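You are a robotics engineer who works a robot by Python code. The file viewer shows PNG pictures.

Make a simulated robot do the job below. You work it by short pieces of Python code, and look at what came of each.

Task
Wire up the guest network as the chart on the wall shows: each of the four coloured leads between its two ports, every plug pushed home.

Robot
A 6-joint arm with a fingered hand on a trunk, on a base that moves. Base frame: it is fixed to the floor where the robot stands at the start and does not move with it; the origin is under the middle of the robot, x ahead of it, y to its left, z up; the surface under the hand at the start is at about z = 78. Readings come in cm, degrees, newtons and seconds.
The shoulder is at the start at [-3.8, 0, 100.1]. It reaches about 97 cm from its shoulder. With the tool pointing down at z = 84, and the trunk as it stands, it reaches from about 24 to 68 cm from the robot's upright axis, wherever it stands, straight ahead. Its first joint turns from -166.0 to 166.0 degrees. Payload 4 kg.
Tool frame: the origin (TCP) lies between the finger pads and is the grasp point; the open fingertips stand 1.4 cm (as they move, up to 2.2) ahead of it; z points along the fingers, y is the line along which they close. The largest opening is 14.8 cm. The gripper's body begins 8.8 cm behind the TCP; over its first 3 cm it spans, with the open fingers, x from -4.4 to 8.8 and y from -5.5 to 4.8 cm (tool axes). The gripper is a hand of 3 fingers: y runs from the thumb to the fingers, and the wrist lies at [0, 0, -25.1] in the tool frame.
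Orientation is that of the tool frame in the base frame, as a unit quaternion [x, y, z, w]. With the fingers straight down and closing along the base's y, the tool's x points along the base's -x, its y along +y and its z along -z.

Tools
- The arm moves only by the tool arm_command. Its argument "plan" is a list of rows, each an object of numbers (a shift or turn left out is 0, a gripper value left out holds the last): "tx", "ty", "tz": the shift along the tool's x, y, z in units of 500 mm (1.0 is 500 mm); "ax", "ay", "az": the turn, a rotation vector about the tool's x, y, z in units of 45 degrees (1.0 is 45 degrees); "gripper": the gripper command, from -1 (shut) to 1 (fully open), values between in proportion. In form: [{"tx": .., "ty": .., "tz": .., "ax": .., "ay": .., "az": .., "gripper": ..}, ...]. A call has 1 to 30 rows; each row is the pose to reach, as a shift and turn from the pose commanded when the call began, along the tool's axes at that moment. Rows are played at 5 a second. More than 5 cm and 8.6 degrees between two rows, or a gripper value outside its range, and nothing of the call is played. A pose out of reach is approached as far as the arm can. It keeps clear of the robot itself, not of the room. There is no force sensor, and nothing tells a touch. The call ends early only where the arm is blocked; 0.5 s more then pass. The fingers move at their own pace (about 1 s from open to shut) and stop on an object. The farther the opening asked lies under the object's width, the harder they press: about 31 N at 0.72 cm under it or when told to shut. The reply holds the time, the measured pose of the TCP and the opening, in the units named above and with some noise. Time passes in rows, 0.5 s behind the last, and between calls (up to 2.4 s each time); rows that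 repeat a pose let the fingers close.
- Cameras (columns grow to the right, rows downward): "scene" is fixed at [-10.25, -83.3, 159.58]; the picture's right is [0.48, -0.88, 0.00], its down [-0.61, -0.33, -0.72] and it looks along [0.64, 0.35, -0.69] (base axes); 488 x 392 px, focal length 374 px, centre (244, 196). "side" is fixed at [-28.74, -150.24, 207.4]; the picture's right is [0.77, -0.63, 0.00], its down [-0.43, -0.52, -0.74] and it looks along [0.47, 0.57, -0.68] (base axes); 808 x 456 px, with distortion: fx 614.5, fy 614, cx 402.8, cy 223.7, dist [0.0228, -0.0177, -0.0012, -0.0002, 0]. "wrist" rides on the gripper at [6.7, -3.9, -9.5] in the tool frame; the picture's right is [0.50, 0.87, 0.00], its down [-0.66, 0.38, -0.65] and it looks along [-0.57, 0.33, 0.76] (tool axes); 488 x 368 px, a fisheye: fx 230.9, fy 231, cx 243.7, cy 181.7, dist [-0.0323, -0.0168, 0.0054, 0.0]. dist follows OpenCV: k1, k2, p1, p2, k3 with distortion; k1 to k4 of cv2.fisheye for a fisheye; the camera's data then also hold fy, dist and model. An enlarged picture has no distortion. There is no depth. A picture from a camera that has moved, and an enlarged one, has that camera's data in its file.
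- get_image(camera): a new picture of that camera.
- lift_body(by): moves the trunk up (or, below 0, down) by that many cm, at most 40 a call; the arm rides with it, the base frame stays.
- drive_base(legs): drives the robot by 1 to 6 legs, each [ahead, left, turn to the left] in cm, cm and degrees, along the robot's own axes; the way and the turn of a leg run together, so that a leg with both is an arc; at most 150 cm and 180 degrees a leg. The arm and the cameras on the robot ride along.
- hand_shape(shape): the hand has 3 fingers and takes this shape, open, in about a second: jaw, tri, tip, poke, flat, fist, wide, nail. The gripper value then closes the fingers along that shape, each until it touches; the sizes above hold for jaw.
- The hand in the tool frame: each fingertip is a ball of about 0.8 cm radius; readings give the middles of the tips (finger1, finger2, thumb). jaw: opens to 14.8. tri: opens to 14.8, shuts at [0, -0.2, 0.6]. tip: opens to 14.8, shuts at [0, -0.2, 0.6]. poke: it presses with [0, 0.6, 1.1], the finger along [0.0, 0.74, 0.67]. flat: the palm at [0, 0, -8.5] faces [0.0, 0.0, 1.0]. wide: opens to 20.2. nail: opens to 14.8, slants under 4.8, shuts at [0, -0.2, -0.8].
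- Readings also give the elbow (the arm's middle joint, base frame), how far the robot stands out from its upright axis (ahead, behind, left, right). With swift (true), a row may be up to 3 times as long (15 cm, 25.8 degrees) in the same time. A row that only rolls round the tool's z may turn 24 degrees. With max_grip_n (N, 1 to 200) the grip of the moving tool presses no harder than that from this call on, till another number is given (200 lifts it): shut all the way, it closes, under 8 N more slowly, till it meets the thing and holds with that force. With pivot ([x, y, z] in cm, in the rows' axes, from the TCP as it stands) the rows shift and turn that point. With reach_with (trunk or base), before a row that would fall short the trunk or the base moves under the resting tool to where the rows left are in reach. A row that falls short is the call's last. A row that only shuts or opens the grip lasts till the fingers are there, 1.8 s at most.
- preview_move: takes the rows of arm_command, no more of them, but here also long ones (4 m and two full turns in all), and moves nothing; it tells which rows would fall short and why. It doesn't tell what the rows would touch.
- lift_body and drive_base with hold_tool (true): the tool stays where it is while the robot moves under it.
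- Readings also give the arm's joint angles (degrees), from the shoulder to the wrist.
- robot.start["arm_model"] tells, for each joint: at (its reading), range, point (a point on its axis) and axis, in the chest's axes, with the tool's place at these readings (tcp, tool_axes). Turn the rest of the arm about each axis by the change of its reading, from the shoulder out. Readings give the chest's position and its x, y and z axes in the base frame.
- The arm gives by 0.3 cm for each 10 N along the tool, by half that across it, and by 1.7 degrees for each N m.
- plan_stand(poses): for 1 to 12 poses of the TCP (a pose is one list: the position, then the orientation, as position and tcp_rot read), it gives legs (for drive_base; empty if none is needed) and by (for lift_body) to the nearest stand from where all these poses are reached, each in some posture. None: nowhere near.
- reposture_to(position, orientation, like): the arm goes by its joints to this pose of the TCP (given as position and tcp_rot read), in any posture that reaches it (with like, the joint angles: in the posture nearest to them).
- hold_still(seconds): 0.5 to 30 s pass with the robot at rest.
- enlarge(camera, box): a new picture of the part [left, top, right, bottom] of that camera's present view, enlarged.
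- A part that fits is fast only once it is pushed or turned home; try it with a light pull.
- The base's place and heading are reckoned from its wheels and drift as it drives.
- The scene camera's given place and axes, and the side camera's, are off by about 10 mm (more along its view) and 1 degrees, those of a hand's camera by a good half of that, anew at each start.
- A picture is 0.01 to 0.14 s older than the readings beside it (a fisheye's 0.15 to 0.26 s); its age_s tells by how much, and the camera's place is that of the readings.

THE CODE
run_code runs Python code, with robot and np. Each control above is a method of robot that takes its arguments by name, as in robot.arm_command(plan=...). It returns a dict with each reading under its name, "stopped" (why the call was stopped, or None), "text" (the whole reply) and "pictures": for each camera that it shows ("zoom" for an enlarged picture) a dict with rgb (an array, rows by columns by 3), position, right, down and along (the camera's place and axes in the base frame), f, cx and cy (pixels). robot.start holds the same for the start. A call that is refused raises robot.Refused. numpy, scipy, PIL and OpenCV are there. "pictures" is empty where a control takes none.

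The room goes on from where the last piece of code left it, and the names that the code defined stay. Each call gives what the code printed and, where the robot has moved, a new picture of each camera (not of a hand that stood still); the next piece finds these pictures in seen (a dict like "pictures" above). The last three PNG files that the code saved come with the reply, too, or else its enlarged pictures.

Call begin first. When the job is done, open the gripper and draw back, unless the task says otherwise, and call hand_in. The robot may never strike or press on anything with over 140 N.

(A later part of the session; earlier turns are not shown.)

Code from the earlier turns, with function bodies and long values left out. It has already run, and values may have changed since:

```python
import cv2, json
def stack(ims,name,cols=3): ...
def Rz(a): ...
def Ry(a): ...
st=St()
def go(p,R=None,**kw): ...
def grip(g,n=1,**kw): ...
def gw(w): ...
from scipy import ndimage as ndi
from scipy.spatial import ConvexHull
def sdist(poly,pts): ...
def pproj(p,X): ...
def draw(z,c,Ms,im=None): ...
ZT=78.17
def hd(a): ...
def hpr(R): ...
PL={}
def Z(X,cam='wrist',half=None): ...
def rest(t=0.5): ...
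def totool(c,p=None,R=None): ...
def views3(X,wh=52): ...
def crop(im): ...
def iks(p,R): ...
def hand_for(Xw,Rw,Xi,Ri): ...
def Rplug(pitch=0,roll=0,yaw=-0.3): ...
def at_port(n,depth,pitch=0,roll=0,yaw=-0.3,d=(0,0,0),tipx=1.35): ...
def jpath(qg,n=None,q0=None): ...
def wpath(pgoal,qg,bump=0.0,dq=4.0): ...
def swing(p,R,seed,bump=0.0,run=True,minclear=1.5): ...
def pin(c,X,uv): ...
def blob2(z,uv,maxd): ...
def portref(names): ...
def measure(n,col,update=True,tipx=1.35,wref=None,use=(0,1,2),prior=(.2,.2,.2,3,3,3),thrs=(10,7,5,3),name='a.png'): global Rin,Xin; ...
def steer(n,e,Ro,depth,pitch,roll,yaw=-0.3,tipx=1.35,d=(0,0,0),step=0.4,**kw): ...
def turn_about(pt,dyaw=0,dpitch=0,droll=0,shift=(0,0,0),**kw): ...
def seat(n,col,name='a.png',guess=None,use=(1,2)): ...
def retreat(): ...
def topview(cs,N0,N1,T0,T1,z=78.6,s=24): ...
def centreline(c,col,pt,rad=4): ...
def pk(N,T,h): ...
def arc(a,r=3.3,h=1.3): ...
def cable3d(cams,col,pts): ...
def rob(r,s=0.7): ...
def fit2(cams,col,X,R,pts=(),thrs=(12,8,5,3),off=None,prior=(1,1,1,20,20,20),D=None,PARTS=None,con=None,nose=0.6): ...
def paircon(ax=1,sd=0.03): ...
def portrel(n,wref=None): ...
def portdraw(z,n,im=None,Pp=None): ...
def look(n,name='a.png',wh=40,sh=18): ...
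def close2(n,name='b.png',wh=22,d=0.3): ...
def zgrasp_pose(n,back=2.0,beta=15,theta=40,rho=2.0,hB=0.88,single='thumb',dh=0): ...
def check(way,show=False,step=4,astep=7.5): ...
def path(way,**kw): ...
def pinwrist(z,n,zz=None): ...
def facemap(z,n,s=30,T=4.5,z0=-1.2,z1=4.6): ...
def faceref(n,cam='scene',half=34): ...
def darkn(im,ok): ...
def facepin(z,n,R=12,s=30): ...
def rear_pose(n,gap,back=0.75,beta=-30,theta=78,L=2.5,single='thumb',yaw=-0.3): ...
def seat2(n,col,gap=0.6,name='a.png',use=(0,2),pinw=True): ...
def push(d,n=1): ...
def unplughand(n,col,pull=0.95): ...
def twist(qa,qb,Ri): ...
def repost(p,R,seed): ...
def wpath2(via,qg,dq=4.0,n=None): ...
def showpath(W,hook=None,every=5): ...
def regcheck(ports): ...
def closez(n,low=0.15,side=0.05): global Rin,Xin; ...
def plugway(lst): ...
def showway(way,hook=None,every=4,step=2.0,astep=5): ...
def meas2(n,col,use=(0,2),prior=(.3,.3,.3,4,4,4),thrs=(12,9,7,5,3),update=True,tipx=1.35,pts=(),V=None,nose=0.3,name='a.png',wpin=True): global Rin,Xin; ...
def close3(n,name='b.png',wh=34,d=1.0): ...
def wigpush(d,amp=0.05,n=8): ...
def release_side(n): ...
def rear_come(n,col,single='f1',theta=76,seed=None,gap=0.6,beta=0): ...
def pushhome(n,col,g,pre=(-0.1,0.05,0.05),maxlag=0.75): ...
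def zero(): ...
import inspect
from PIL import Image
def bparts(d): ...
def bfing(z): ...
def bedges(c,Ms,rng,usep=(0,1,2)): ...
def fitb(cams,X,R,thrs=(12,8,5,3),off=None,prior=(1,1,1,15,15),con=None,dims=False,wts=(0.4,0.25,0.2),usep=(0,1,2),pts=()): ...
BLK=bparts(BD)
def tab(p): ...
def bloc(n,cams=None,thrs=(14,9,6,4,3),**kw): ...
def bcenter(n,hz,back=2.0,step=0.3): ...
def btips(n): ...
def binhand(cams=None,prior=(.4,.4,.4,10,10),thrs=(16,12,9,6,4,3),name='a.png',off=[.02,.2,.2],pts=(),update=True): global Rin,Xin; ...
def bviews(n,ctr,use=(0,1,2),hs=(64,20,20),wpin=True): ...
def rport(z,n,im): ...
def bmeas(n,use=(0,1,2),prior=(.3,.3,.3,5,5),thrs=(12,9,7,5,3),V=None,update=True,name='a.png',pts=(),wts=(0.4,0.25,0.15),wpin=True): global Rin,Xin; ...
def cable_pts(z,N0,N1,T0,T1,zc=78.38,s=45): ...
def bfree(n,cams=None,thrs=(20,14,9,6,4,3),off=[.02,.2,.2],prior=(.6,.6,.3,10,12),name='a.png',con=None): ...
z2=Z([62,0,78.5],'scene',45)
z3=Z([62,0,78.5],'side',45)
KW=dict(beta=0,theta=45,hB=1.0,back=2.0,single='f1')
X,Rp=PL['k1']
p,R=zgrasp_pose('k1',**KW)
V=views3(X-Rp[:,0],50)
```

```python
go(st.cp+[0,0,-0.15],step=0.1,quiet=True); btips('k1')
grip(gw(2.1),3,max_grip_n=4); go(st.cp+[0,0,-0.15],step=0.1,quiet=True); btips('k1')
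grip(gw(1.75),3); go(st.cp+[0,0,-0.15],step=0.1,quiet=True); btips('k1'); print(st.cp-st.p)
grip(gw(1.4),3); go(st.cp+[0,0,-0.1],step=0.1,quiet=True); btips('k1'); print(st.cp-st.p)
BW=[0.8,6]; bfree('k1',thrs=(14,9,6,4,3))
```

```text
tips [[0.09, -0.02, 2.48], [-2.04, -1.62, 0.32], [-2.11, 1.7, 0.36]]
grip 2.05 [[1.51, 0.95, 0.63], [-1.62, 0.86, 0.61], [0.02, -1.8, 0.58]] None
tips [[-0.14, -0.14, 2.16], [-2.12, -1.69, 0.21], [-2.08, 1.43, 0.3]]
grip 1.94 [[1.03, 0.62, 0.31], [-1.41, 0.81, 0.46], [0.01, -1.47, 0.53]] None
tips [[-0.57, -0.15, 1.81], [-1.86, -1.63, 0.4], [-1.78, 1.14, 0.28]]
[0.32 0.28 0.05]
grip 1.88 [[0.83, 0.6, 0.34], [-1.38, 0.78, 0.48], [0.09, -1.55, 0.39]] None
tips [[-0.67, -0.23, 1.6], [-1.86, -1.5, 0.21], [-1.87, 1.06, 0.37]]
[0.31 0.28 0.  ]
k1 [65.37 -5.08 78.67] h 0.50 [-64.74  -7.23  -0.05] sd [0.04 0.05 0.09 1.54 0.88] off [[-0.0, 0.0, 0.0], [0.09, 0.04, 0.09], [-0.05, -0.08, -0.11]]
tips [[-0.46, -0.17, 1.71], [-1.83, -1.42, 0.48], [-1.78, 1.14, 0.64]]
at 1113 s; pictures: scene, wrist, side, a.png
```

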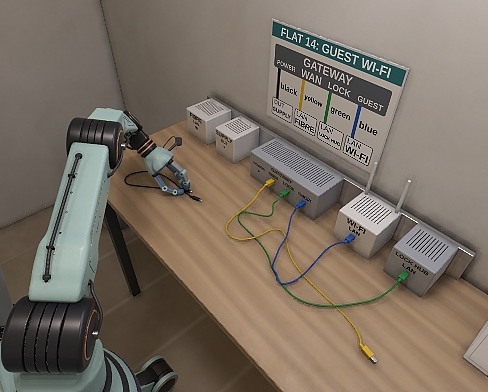

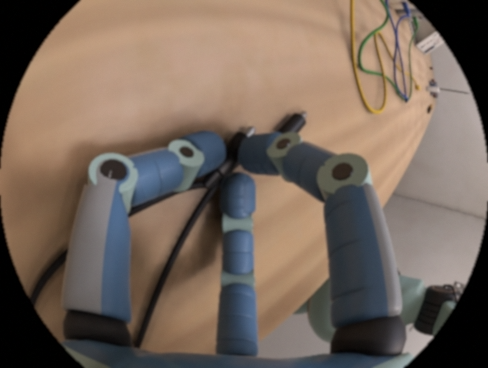

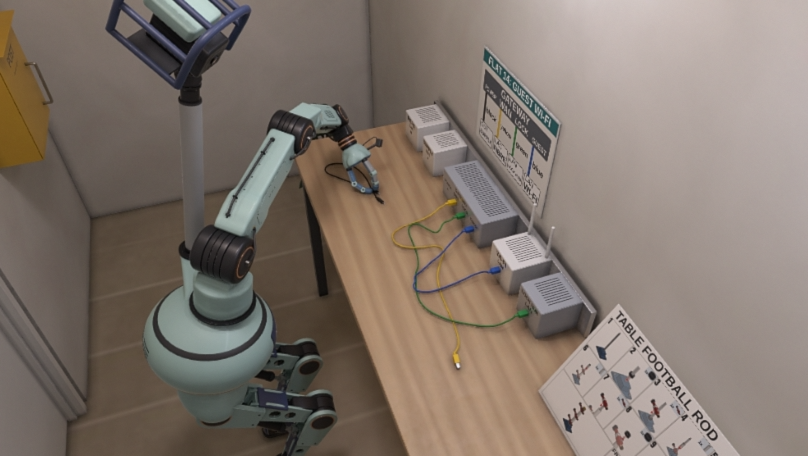

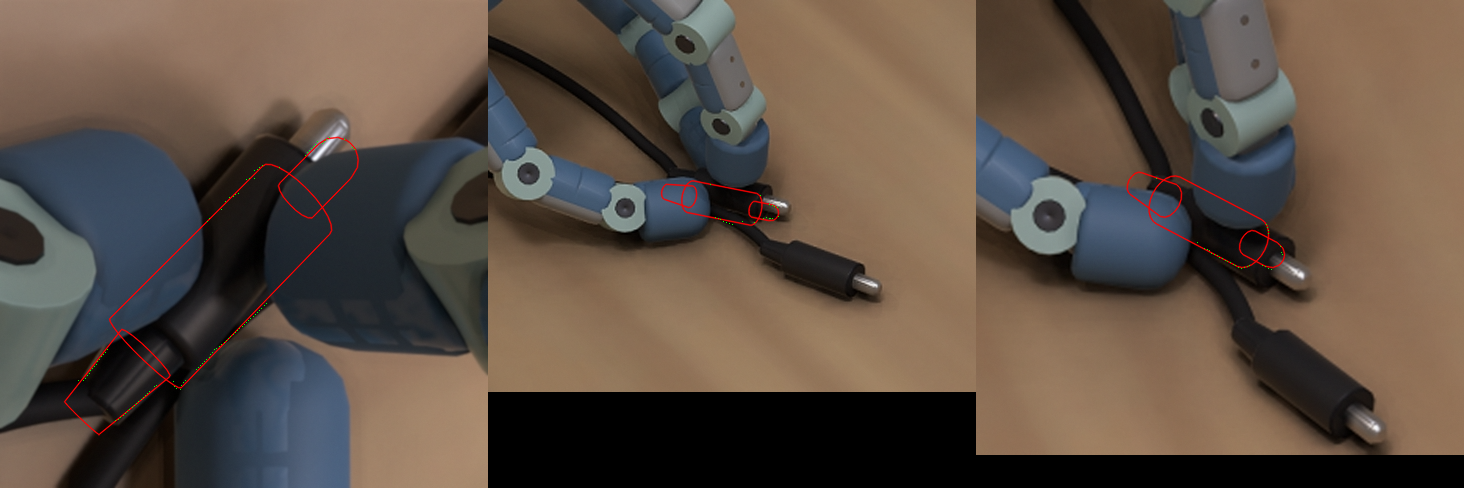

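```python
V=bfree.V; pts=[(0,[0.675,0,0],(333,127)),(0,[-3.5,0,0],(94,402)),(1,[0.675,0,0],(295,208)),(2,[0.675,0,0],(481,277))]
Xo,Ro,ims=fitb(V,*PL['k1'],thrs=(5,4,3),prior=(.6,.6,.4,10,12),off=[.02,.15,.2],pts=pts,wts=(0.3,0.25,0.15)); PL['k1']=(Xo,Ro); print(Xo,hpr(Ro),fitb.off.round(2)); btips('k1')
stack([crop(i) for i in ims],'b.png')
Xin,Rin=st.R.T@(Xo-st.p),st.R.T@Ro
grip(gw(1.0),3); btips('k1')
go(st.cp+[0,0,1.3],step=0.2,quiet=True); print(st.r['fingertips'],st.r['grip_width']); binhand()
```

```text
[65.68 -5.21 78.61] [-59.8   -7.72  -0.7 ] [[ 0.   -0.   -0.  ]
 [-0.01  0.02  0.01]
 [-0.1   0.22  0.21]]
tips [[-0.71, -0.33, 1.81], [-2.19, -1.46, 0.59], [-1.92, 1.09, 0.75]]
grip 1.67 [[1.06, 0.66, 0.4], [-1.14, 0.81, 0.53], [0.0, -1.38, 0.37]] None
tips [[-0.51, -0.29, 1.9], [-2.0, -1.39, 0.69], [-1.95, 1.08, 0.75]]
[[0.82, 0.5, 0.44], [-1.12, 0.8, 0.44], [0.01, -1.27, 0.53]] 1.34
in hand [0.44 0.12 2.23] world [65.66 -5.15 79.53] [-67.14  -2.99  -0.13] sd [0.06 0.04 0.09 1.08 0.69] off [[0.0, -0.0, 0.0], [-0.12, 0.06, 0.04], [-0.12, 0.05, -0.31]]
 tips [[-0.81, -0.17, 1.68], [-1.9, -1.44, 0.65], [-1.96, 0.92, 0.55]]
at 1115 s; pictures: scene, wrist, side, b.png, a.png
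```

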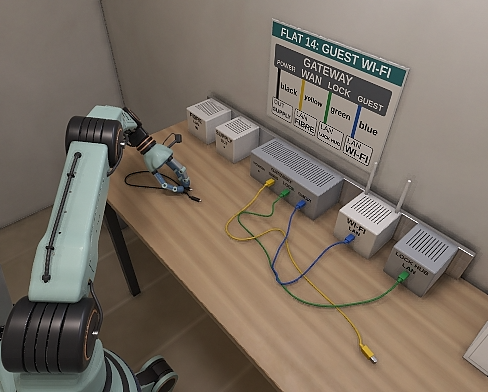

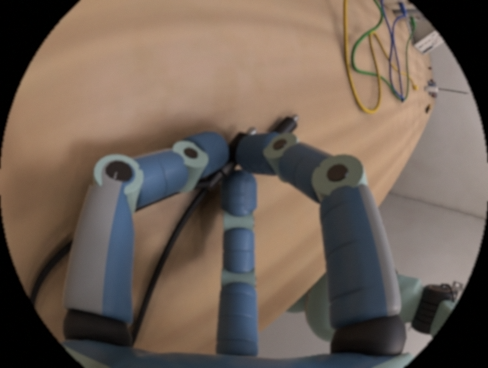

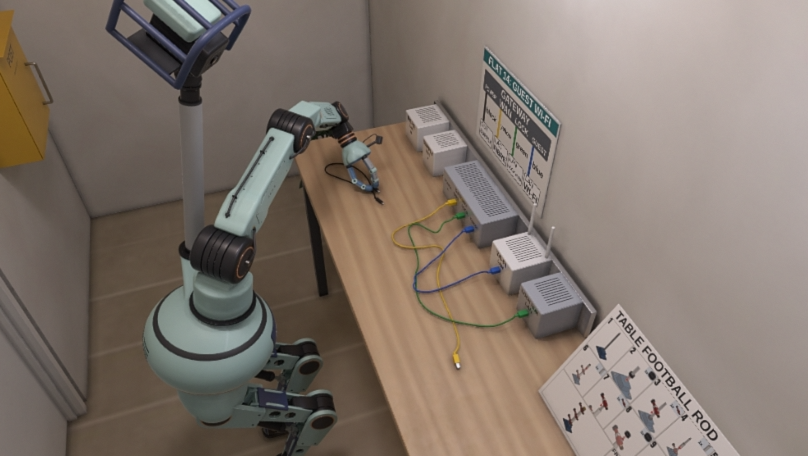

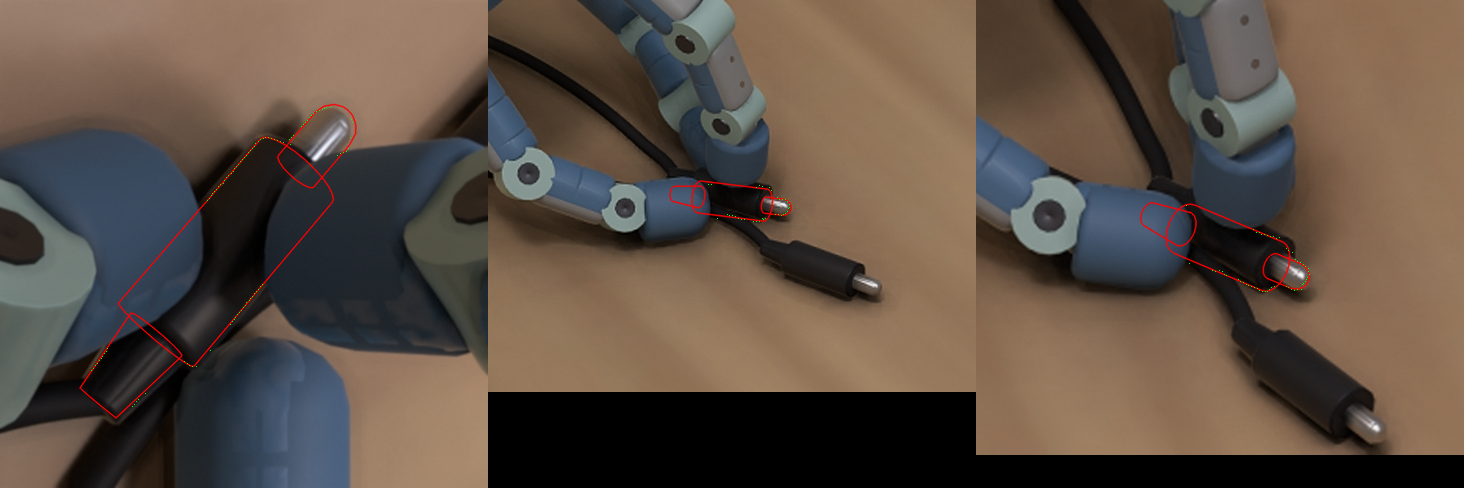

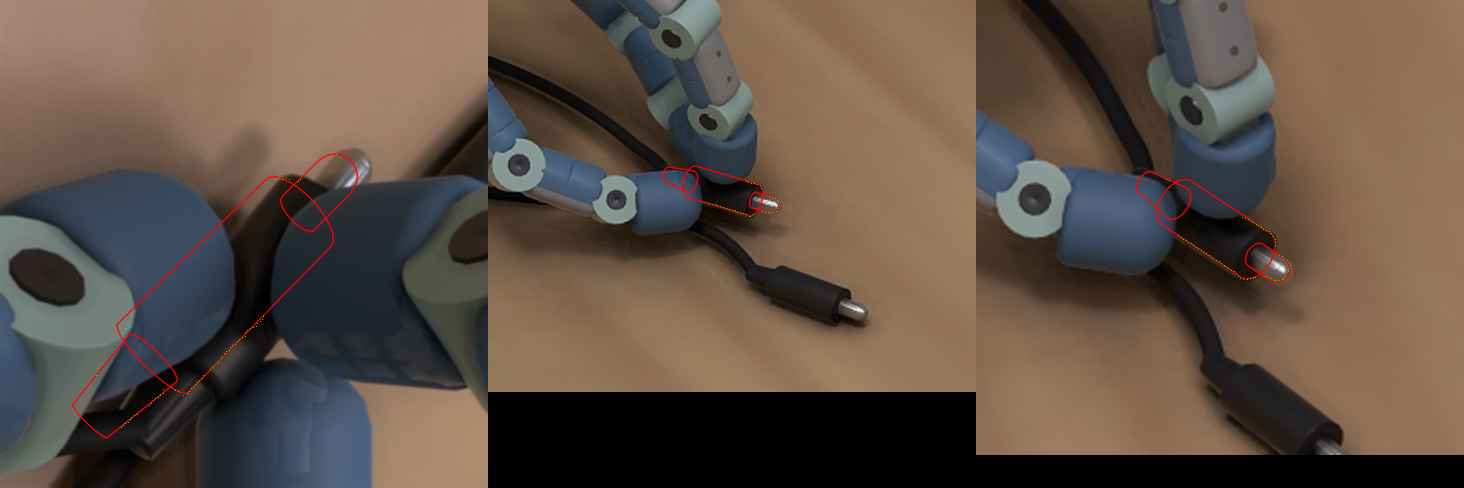

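```python
def bedges(c,Ms,rng,usep=(0,1,2)):
    a=c['_a']; F=c['_fb']; H,W=F.shape; UV=[pproj(c,m) for m in Ms]; out=[]
    for ip in range(3):
        o_=[]; poly=UV[ip][ConvexHull(UV[ip]).vertices]; ce=poly.mean(0); poly=np.vstack([poly,poly[:1]])
        cum=np.r_[0,np.cumsum(np.linalg.norm(np.diff(poly,axis=0),axis=1))]
        for s_ in (np.arange(0,cum[-1],3.) if ip in usep else []):
            i=np.searchsorted(cum,s_,'right')-1; t=(poly[i+1]-poly[i])/(cum[i+1]-cum[i]); x=poly[i]+t*(s_-cum[i]); n=np.array([t[1],-t[0]]); n*=np.sign(n@(x-ce))
            if any(sdist(UV[j],x[None])[0]<4 for j in range(3) if j!=ip): continue
            if ip==1 and np.linalg.norm(x-UV[1][16:].mean(0))<np.ptp(UV[1][16:],axis=0).max()*0.9: continue
            if not(rng+6<x[0]<W-rng-6 and rng+6<x[1]<H-rng-6): continue
            k=np.arange(-rng-3,rng+3.1,.5); pr=np.mean([np.stack([ndi.map_coordinates(a[...,ch],(x[1]+n[1]*k+t[1]*o,x[0]+n[0]*k+t[0]*o),order=1) for ch in range(3)],1) for o in(-1,0,1)],0)
            lum=pr.sum(1)+30; ch=(pr[:,0]-pr[:,2])/lum; ll=np.log(lum)
            if ip<2:
                g=BW[0]*np.gradient(ll)+BW[1]*np.gradient(ch); ok=(np.roll(ch,-6)>0.055)&(np.roll(lum,-6)>115)&(np.roll(lum,6)<190)&(np.roll(ch,6)<0.075)
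            else:
                g=np.gradient(ch)*5; ok=(np.roll(ch,-6)-np.roll(ch,6)>0.025)&(np.roll(ch,6)>-0.02)
            g=g*ok; g[:6]=0; g[-6:]=0
            j=np.argmax(g*np.exp(-0.5*(k/rng/1.0)**2)); y=x+n*k[j]
            if g[j]>(0.03 if ip<2 else 0.015) and 6<j<len(k)-7 and not F[int(y[1]),int(y[0])]: o_.append(y)
        out.append(np.array(o_).reshape(-1,2))
    return out
BW=[1,4]
binhand(binhand.V,pts=[(0,[0.675,0,0],(350,170)),(0,[-3.5,0,0],(133,442)),(1,[0.675,0,0],(280,205)),(2,[0.675,0,0],(459,266))],thrs=(8,6,4,3),prior=(.6,.6,.6,15,15))
```

```text
in hand [0.59 0.3  2.2 ] world [65.64 -5.3  79.71] [-61.58  -0.93  -0.32] sd [0.06 0.04 0.09 1.57 1.02] off [[0.0, -0.0, 0.0], [-0.0, 0.02, 0.09], [-0.04, 0.01, -0.25]]
 tips [[-1.01, 0.0, 1.47], [-2.18, -1.15, 0.4], [-2.01, 1.2, 0.31]]
at 1115 s; pictures: a.png
```

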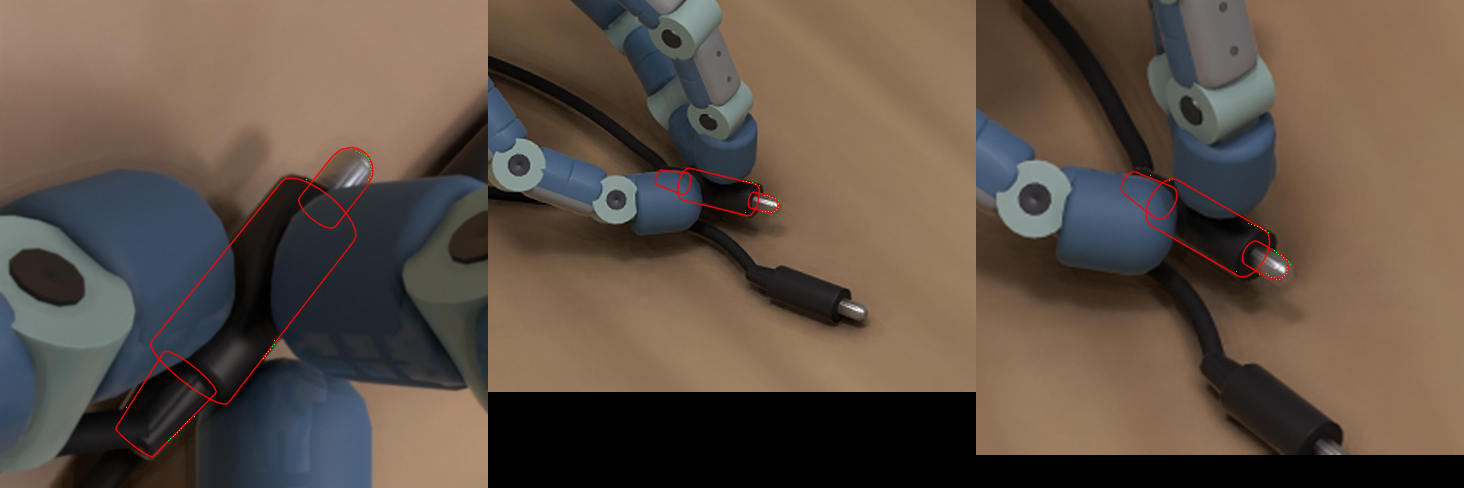

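```python
Rw=Rz(-46)@Ry(0)
p,R=hand_for([62.9,-4.2,80.6],Rw,Xin,Rin)
go(st.cp+[0,0,0.9],step=0.4,quiet=True); go(p,R,step=0.6,astep=2.5,quiet=True); rest(); print(st.r['fingertips'],st.r['grip_width'])
binhand(thrs=(10,7,5,4,3))
zw=Z([63.5,-4,78.5],'wrist',70); Image.fromarray(topview(zw,60,68,-10,1,z=78.38,s=70)).save('b.png')
for r_ in cable_pts(zw,63,66,-7,-1): print(r_[0],[(float(a),b) for a,b in r_[1]])
```

```text
rest [61.38 -2.9  81.71] fk [61.56 -2.76 81.59] cmd [61.58 -2.7  81.72]
[[0.82, 0.5, 0.44], [-1.12, 0.8, 0.44], [0.01, -1.27, 0.53]] 1.34
in hand [0.59 0.38 2.3 ] world [62.71 -4.54 80.55] [-48.27   0.67  -0.11] sd [0.08 0.09 0.13 5.41 5.87] off [[0.0, -0.0, 0.0], [-0.04, 0.04, 0.1], [0.0, -0.02, -0.15]]
 tips [[-1.13, 0.04, 1.5], [-2.25, -1.16, 0.42], [-2.16, 1.2, 0.33]]
-1.0 []
-1.49 []
-1.98 []
-2.47 [(63.31, 0.24)]
-2.96 [(63.48, 0.36)]
-3.44 [(63.62, 0.47)]
-3.93 [(63.8, 0.42)]
-4.42 [(63.96, 0.42)]
-4.91 [(64.08, 0.4)]
-5.4 [(64.14, 0.4)]
-5.89 [(64.2, 0.38)]
-6.38 [(64.19, 0.4)]
-6.87 [(64.17, 0.4)]
at 1119 s; pictures: scene, wrist, side, a.png, b.png
```

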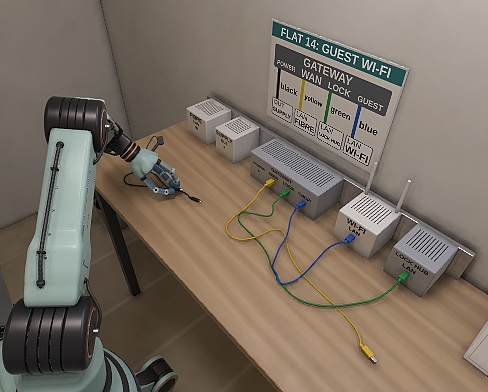

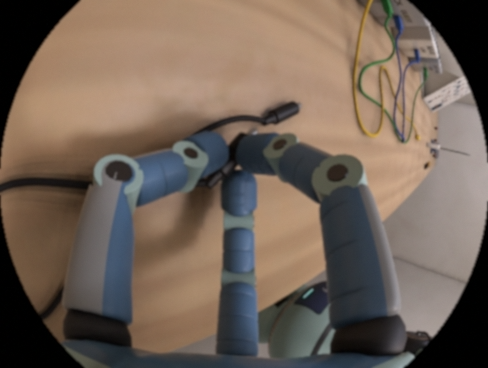

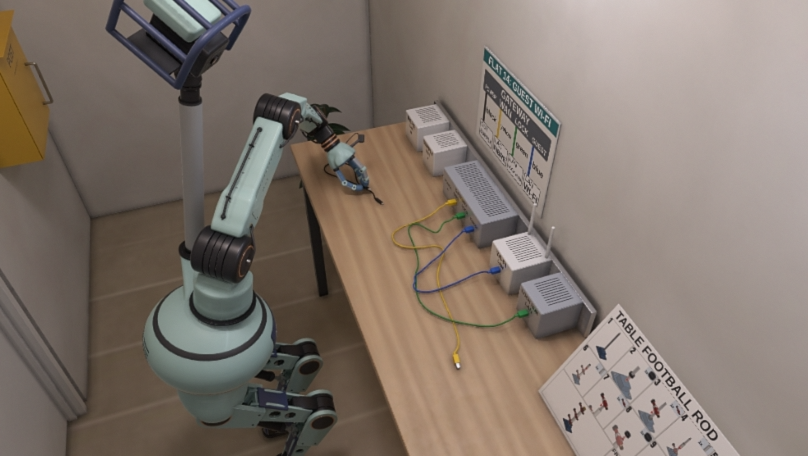

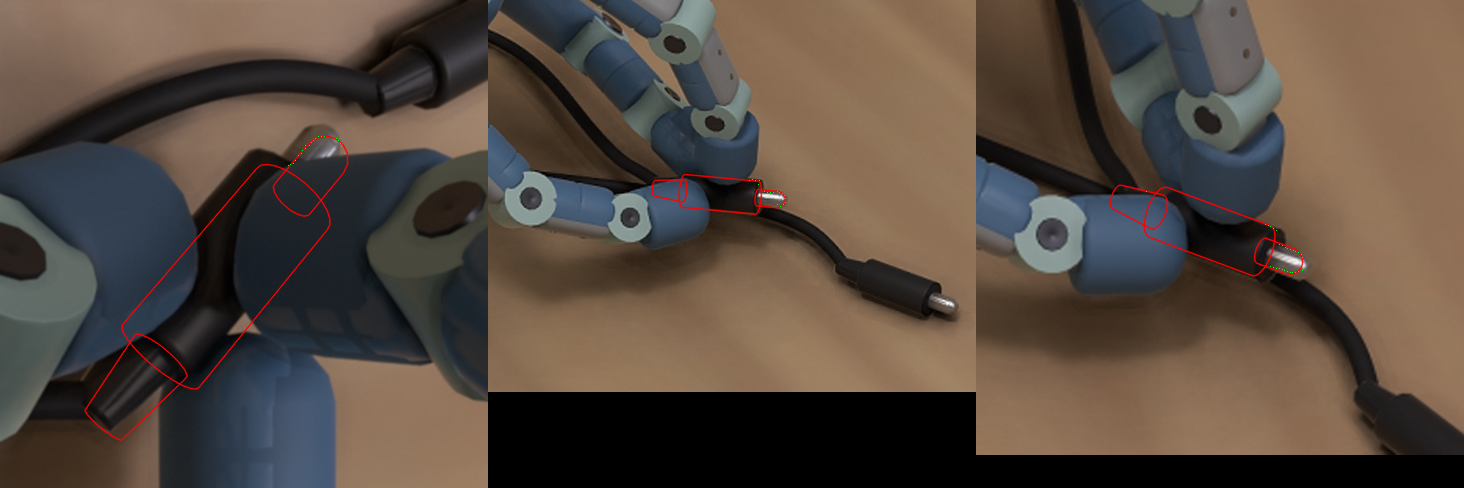

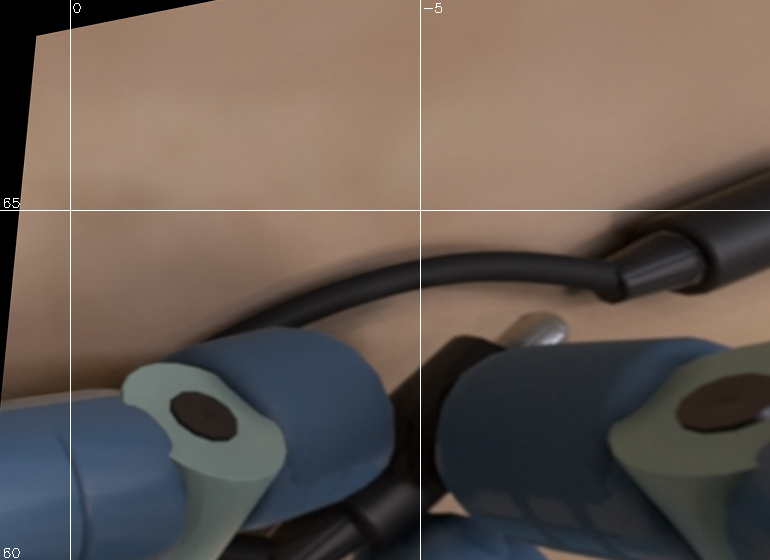

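```python
src=inspect.getsource(bedges).replace("ok=(np.roll(ch,-6)>0.055)&(np.roll(lum,-6)>115)&(np.roll(lum,6)<190)&(np.roll(ch,6)<0.075)","ok=(np.roll(ch,-6)>0.075)&(np.roll(lum,-6)>1.25*np.roll(lum,4))&(np.roll(lum,-6)>135)").replace("g=np.gradient(ch)*5; ok=(np.roll(ch,-6)-np.roll(ch,6)>0.025)&(np.roll(ch,6)>-0.02)","g=np.gradient(ch)*5; ok=(np.roll(ch,-6)-np.roll(ch,6)>0.02)&(np.roll(ch,6)>-0.02)&(np.roll(ch,-6)>0.1)").replace("g[j]>(0.03 if ip<2 else 0.015)","g[j]>(0.02 if ip<2 else 0.012)")
exec(src); BW=[1,2]
binhand(binhand.V,thrs=(14,10,7,5,4,3))
a=binhand.V[0]['_a']
for uv in [(225,215),(200,190),(215,300),(180,330),(320,140),(300,120),(240,330)]: q=a[uv[1],uv[0]]; print(uv,q.round(),round((q[0]-q[2])/(q.sum()+30),3))
```

```text
in hand [0.65 0.22 2.42] world [62.88 -4.47 80.44] [-47.37   1.86  -0.09] sd [0.06 0.04 0.12 1.19 0.77] off [[-0.0, 0.0, 0.0], [-0.02, 0.04, 0.11], [0.01, -0.05, -0.26]]
 tips [[-1.23, -0.11, 1.59], [-2.34, -1.29, 0.48], [-2.22, 1.06, 0.39]]
(225, 215) [25. 20. 16.] 0.1
(200, 190) [124. 100.  84.] 0.12
(215, 300) [15. 12. 10.] 0.083
(180, 330) [33. 31. 32.] 0.014
(320, 140) [94. 85. 81.] 0.045
(300, 120) [137. 111.  93.] 0.119
(240, 330) [129. 106.  91.] 0.107
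at 1119 s; pictures: a.png
```

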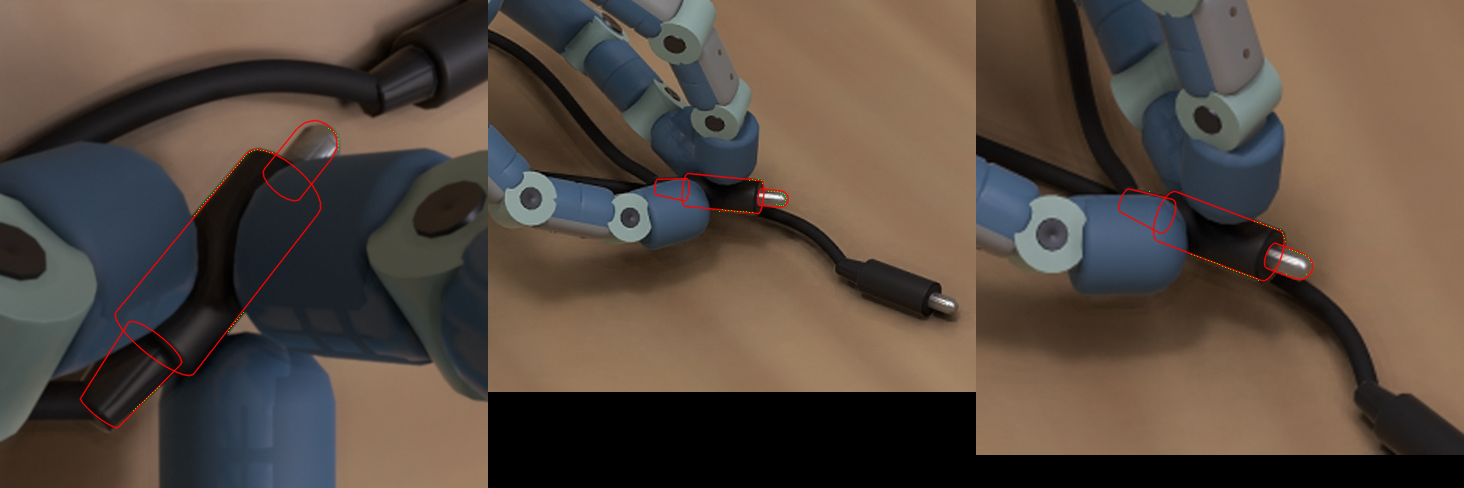

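```python
def pairpts(): return [st.p+st.R@np.array(f) for f in st.r['fingertips']]
def rep(): T_=pairpts(); print('tip heights',[round(t[2]-ZT,2) for t in T_],'halfsep %.2f'%(np.linalg.norm(T_[1]-T_[2])/2),st.r['fingertips'],st.r['grip_width'],'lag',st.cp-st.p)
cr=np.array([63.8,-3.9,ZT+0.95]); Rw=Rz(-42)@Ry(2)
p,R=hand_for(cr+Rw[:,0]*2.1,Rw,Xin,Rin)
go(p+[0.25,0,1.0],R,step=0.5,astep=2,quiet=True); rest(); at=lambda:st.p+st.R@(Xin-Rin[:,0]*2.1); print(at())
go(st.cp+cr+[0,0,0.1]-at(),step=0.2,quiet=True); rest(); print(at()); rep()
for k in range(4):
    go(st.cp+[0,0,-0.18],step=0.09,quiet=True); rep()
    if min(t[2] for t in pairpts())-ZT<0.8: break
binhand(thrs=(20,14,10,7,5,4,3),prior=(.6,.6,.6,15,15))
```

```text
rest [63.85 -4.   81.18] fk [63.87 -3.95 81.19] cmd [63.97 -3.89 81.32]
[63.93 -4.02 79.98]
rest [63.62 -3.82 80.38] fk [63.72 -3.77 80.39] cmd [63.84 -3.77 80.57]
[63.7  -3.83 79.18]
tip heights [np.float64(2.56), np.float64(1.5), np.float64(1.39)] halfsep 1.18 [[0.82, 0.5, 0.44], [-1.12, 0.8, 0.44], [0.01, -1.27, 0.53]] 1.34 lag [0.22 0.04 0.19]
tip heights [np.float64(2.35), np.float64(1.29), np.float64(1.18)] halfsep 1.18 [[0.82, 0.5, 0.44], [-1.12, 0.8, 0.44], [0.01, -1.27, 0.53]] 1.34 lag [0.47 0.2  0.22]
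tip heights [np.float64(2.19), np.float64(1.2), np.float64(1.02)] halfsep 1.15 [[0.82, 0.5, 0.44], [-0.93, 0.83, 0.52], [0.01, -1.27, 0.53]] 1.35 lag [0.38 0.1  0.2 ]
tip heights [np.float64(2.18), np.float64(1.16), np.float64(0.97)] halfsep 1.12 [[0.69, 0.42, 0.26], [-0.93, 0.83, 0.52], [-0.07, -1.24, 0.5]] 1.25 lag [0.38 0.08 0.06]
tip heights [np.float64(2.12), np.float64(1.14), np.float64(0.92)] halfsep 1.19 [[0.72, 0.49, 0.33], [-1.05, 0.93, 0.42], [-0.07, -1.24, 0.5]] 1.26 lag [ 0.4   0.18 -0.07]
in hand [0.66 0.39 2.56] world [65.1  -5.59 78.62] [-38.13  -7.78  -0.31] sd [0.07 0.04 0.12 2.51 1.5 ] off [[0.0, -0.0, 0.0], [-0.09, 0.05, 0.1], [-0.1, -0.02, -0.21]]
 tips [[-1.24, 0.09, 1.85], [-2.37, -1.07, 1.01], [-2.26, 1.3, 0.79]]
at 1125 s; pictures: scene, wrist, side, a.png
```

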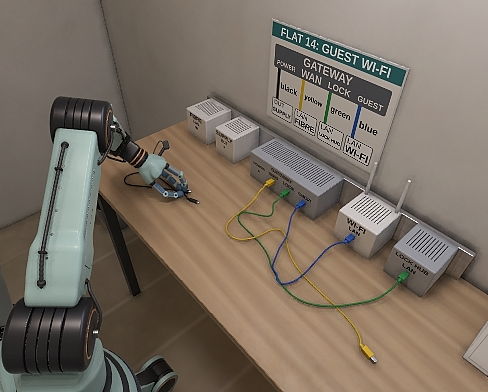

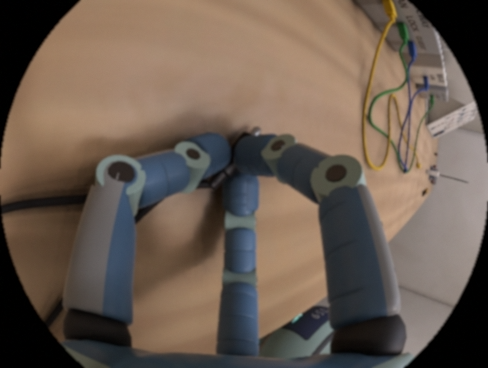

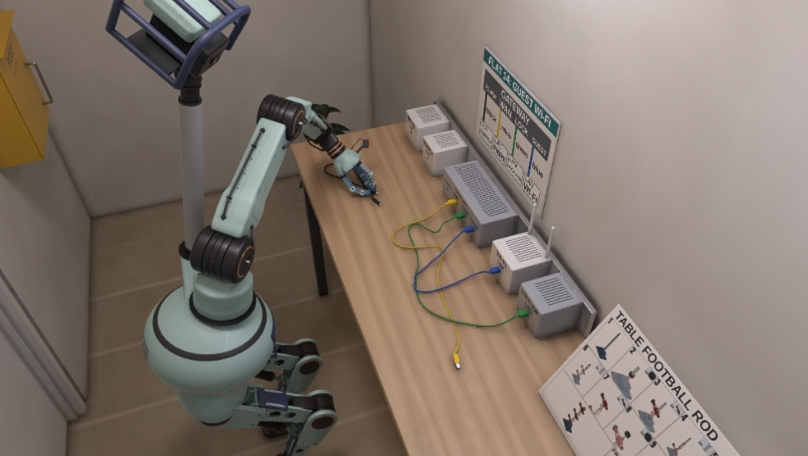

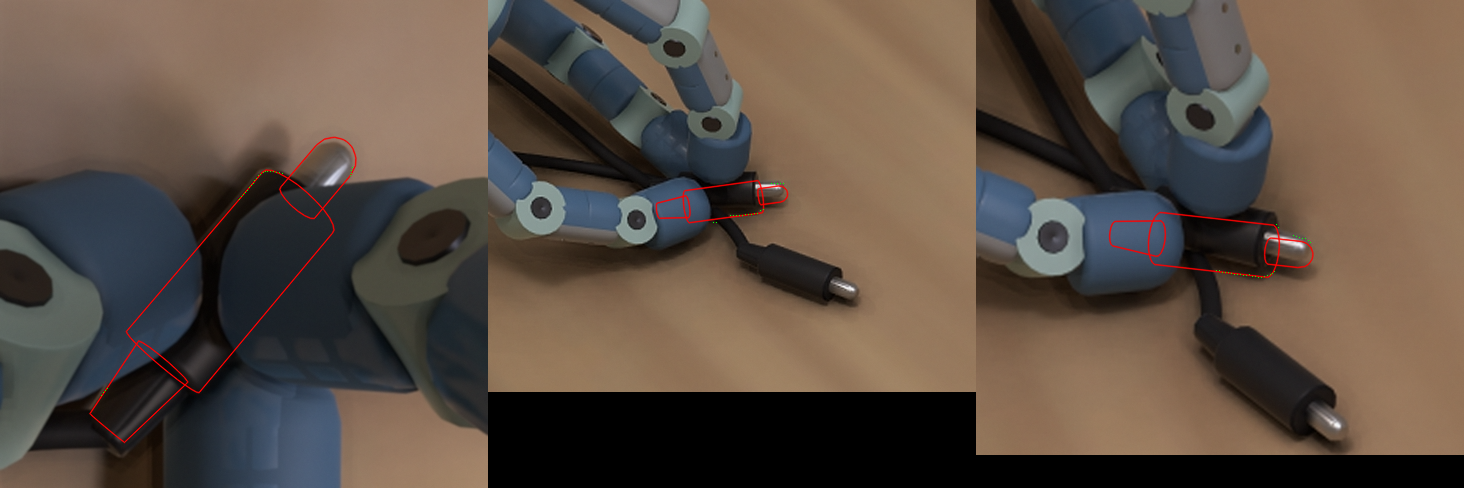

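```python
Xin,Rin=np.array([0.65,0.3,2.4]),st.R.T@(Rz(-41)@Ry(2))
go(st.cp+[0,0,1.0],step=0.2,quiet=True); go(st.cp+[1.0,0,0.8],step=0.3,quiet=True); rep()
V=[totool(z) for z in [Z(st.p+st.R@(Xin-Rin[:,0]*1.0),c,h_) for c,h_ in (('wrist',48),('scene',14),('side',16))]]
binhand(V,thrs=(20,14,10,7,5,4,3),prior=(.6,.6,.6,15,15))
```

```text
tip heights [np.float64(3.67), np.float64(2.59), np.float64(2.52)] halfsep 1.15 [[0.85, 0.43, 0.43], [-1.08, 0.79, 0.49], [-0.02, -1.25, 0.49]] 1.22 lag [0.27 0.26 0.16]
in hand [0.48 0.29 2.31] world [66.   -5.44 80.22] [-42.3    0.34  -0.18] sd [0.06 0.04 0.12 0.99 0.68] off [[0.0, -0.0, 0.0], [-0.1, 0.06, 0.12], [-0.13, -0.03, -0.28]]
 tips [[-1.04, 0.1, 1.61], [-2.1, -1.14, 0.53], [-2.09, 1.16, 0.46]]
at 1128 s; pictures: scene, wrist, side, a.png
```

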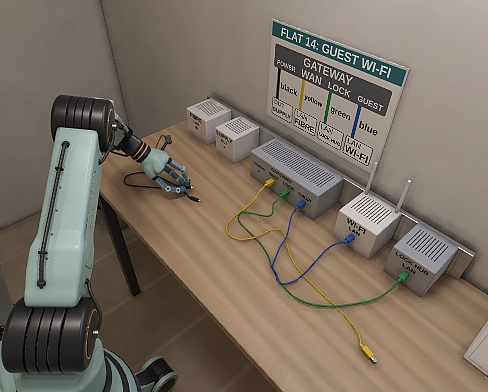

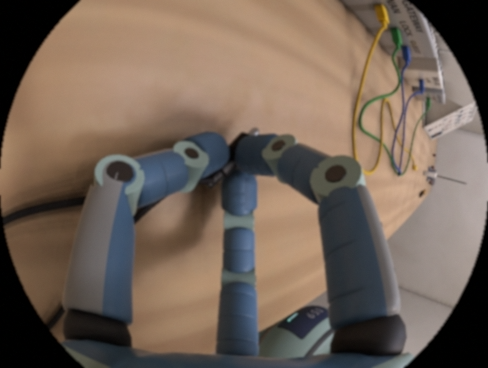

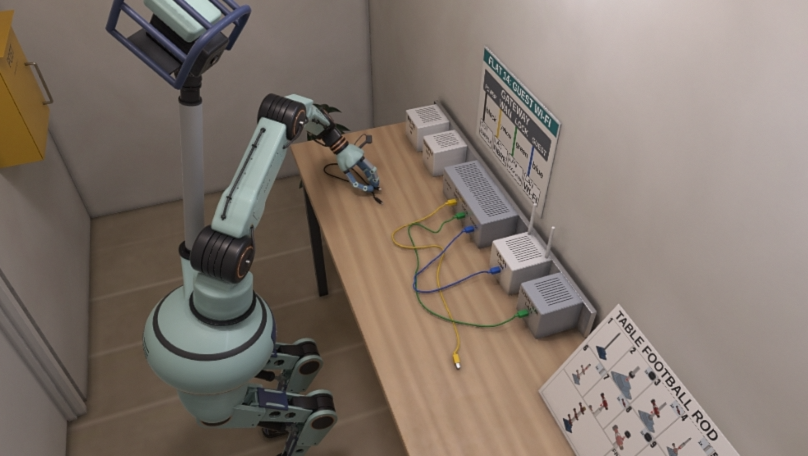

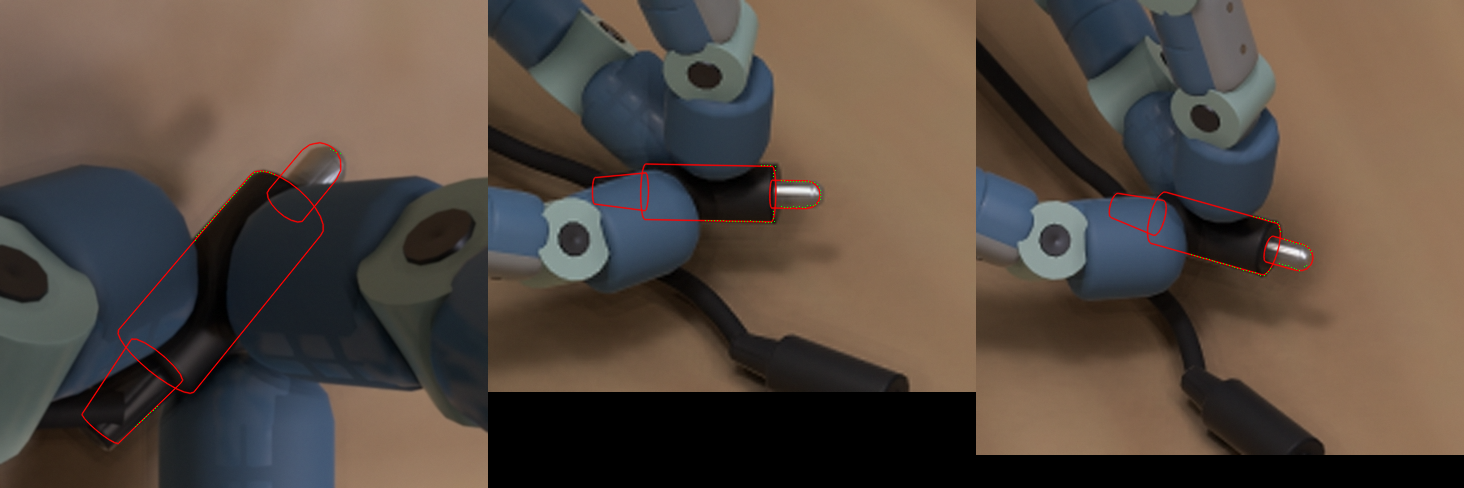

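```python
go(st.cp+[3.5,1.0,-0.6],step=0.6,quiet=True); rep()
def look(name='a.png',**kw):
    V=[totool(z) for z in [Z(st.p+st.R@(Xin-Rin[:,0]*1.0),c,h_) for c,h_ in (('wrist',48),('scene',14),('side',16))]]
    kw.setdefault('thrs',(20,14,10,7,5,4,3)); kw.setdefault('prior',(.6,.6,.6,15,15)); binhand(V,name=name,**kw)
grip(gw(0.6),4,max_grip_n=7); rep(); look('a.png')
grip(gw(0.3),4,max_grip_n=12); rep(); look('b.png')
```

```text
tip heights [np.float64(3.16), np.float64(2.09), np.float64(2.01)] halfsep 1.15 [[0.85, 0.43, 0.43], [-1.08, 0.79, 0.49], [-0.02, -1.25, 0.49]] 1.19 lag [0.33 0.27 0.07]
grip 1.19 [[0.85, 0.43, 0.43], [-1.08, 0.79, 0.49], [-0.02, -1.25, 0.49]] None
tip heights [np.float64(3.15), np.float64(2.07), np.float64(2.0)] halfsep 1.15 [[0.85, 0.43, 0.43], [-1.08, 0.79, 0.49], [-0.02, -1.25, 0.49]] 1.19 lag [0.38 0.28 0.08]
in hand [0.64 0.26 2.28] world [69.51 -4.44 79.81] [-41.31   0.37  -0.15] sd [0.06 0.04 0.12 1.23 0.85] off [[0.0, -0.0, 0.0], [-0.16, 0.04, 0.07], [-0.18, -0.03, -0.32]]
 tips [[-1.11, 0.01, 1.51], [-2.19, -1.21, 0.42], [-2.15, 1.09, 0.35]]
grip 1.09 [[0.48, 0.26, 0.24], [-1.05, 0.69, 0.5], [-0.01, -1.23, 0.47]] None
tip heights [np.float64(3.0), np.float64(2.04), np.float64(2.02)] halfsep 1.09 [[0.48, 0.26, 0.24], [-1.05, 0.69, 0.5], [-0.01, -1.23, 0.47]] 1.09 lag [0.38 0.28 0.09]
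in hand [0.65 0.28 2.3 ] world [69.52 -4.47 79.8 ] [-41.49   0.22  -0.15] sd [0.06 0.04 0.12 1.18 0.8 ] off [[0.0, -0.0, 0.0], [-0.15, 0.04, 0.08], [-0.18, -0.03, -0.31]]
 tips [[-1.56, 0.01, 1.36], [-2.22, -1.1, 0.4], [-2.18, 1.09, 0.38]]
at 1132 s; pictures: scene, wrist, side, a.png, b.png
```

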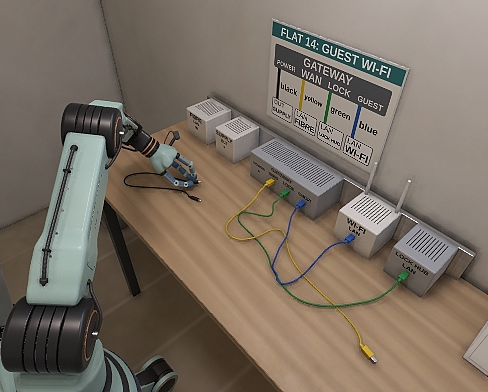

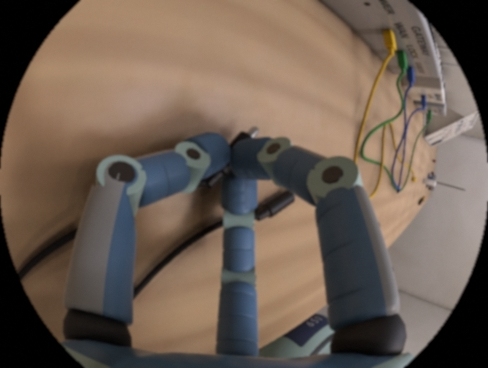

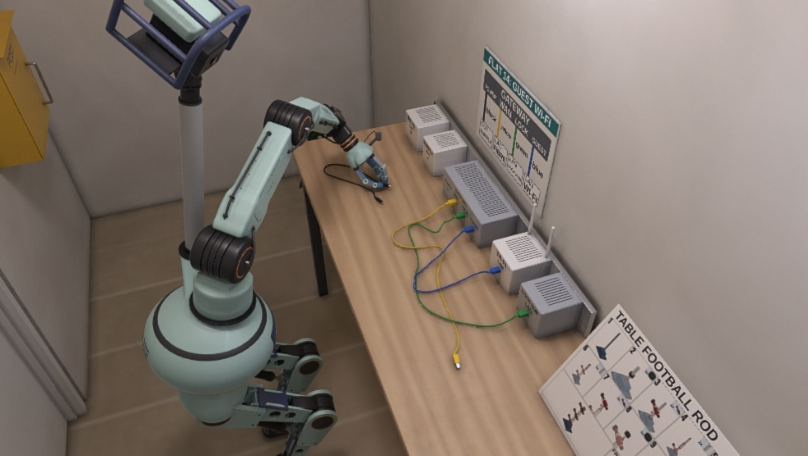

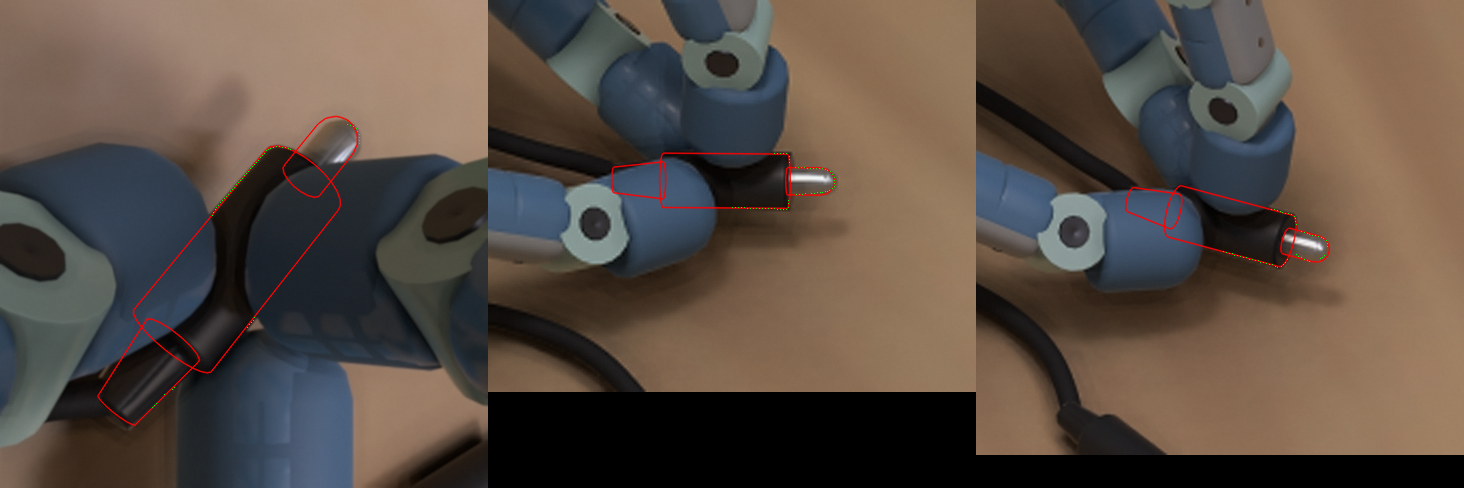

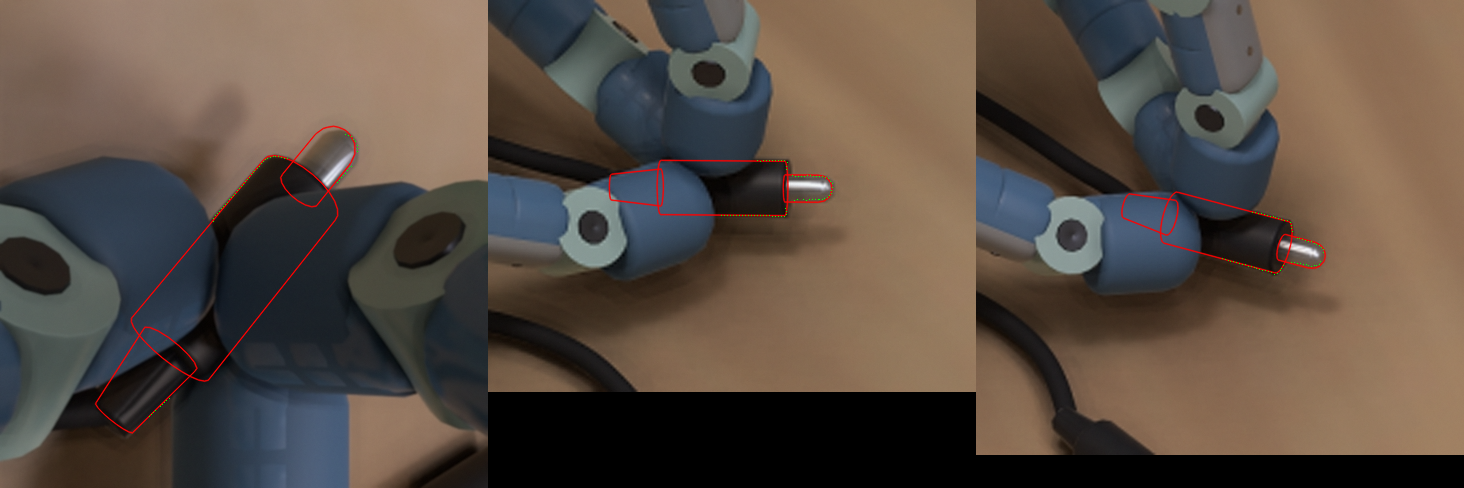

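```python
grip(-1,4,max_grip_n=22); rep(); look('a.png')
```

```text
grip 0.02 [[0.62, 0.37, 0.63], [-0.74, 0.36, 0.57], [-0.04, -0.7, 0.6]] None
tip heights [np.float64(2.85), np.float64(2.07), np.float64(2.1)] halfsep 0.64 [[0.62, 0.37, 0.63], [-0.74, 0.36, 0.57], [-0.04, -0.7, 0.6]] 0.02 lag [0.38 0.28 0.08]
in hand [ 0.59 -0.14  2.7 ] world [69.82 -4.29 79.35] [-38.46   1.94  -0.09] sd [ 0.11  0.08  0.25 11.14  5.79] off [[-0.0, 0.0, -0.0], [0.03, -0.01, -0.02], [0.0, 0.0, 0.0]]
 tips [[-1.34, -0.3, 1.63], [-2.26, -0.87, 0.82], [-2.06, 0.38, 0.86]]
at 1133 s; pictures: scene, wrist, side, a.png
```

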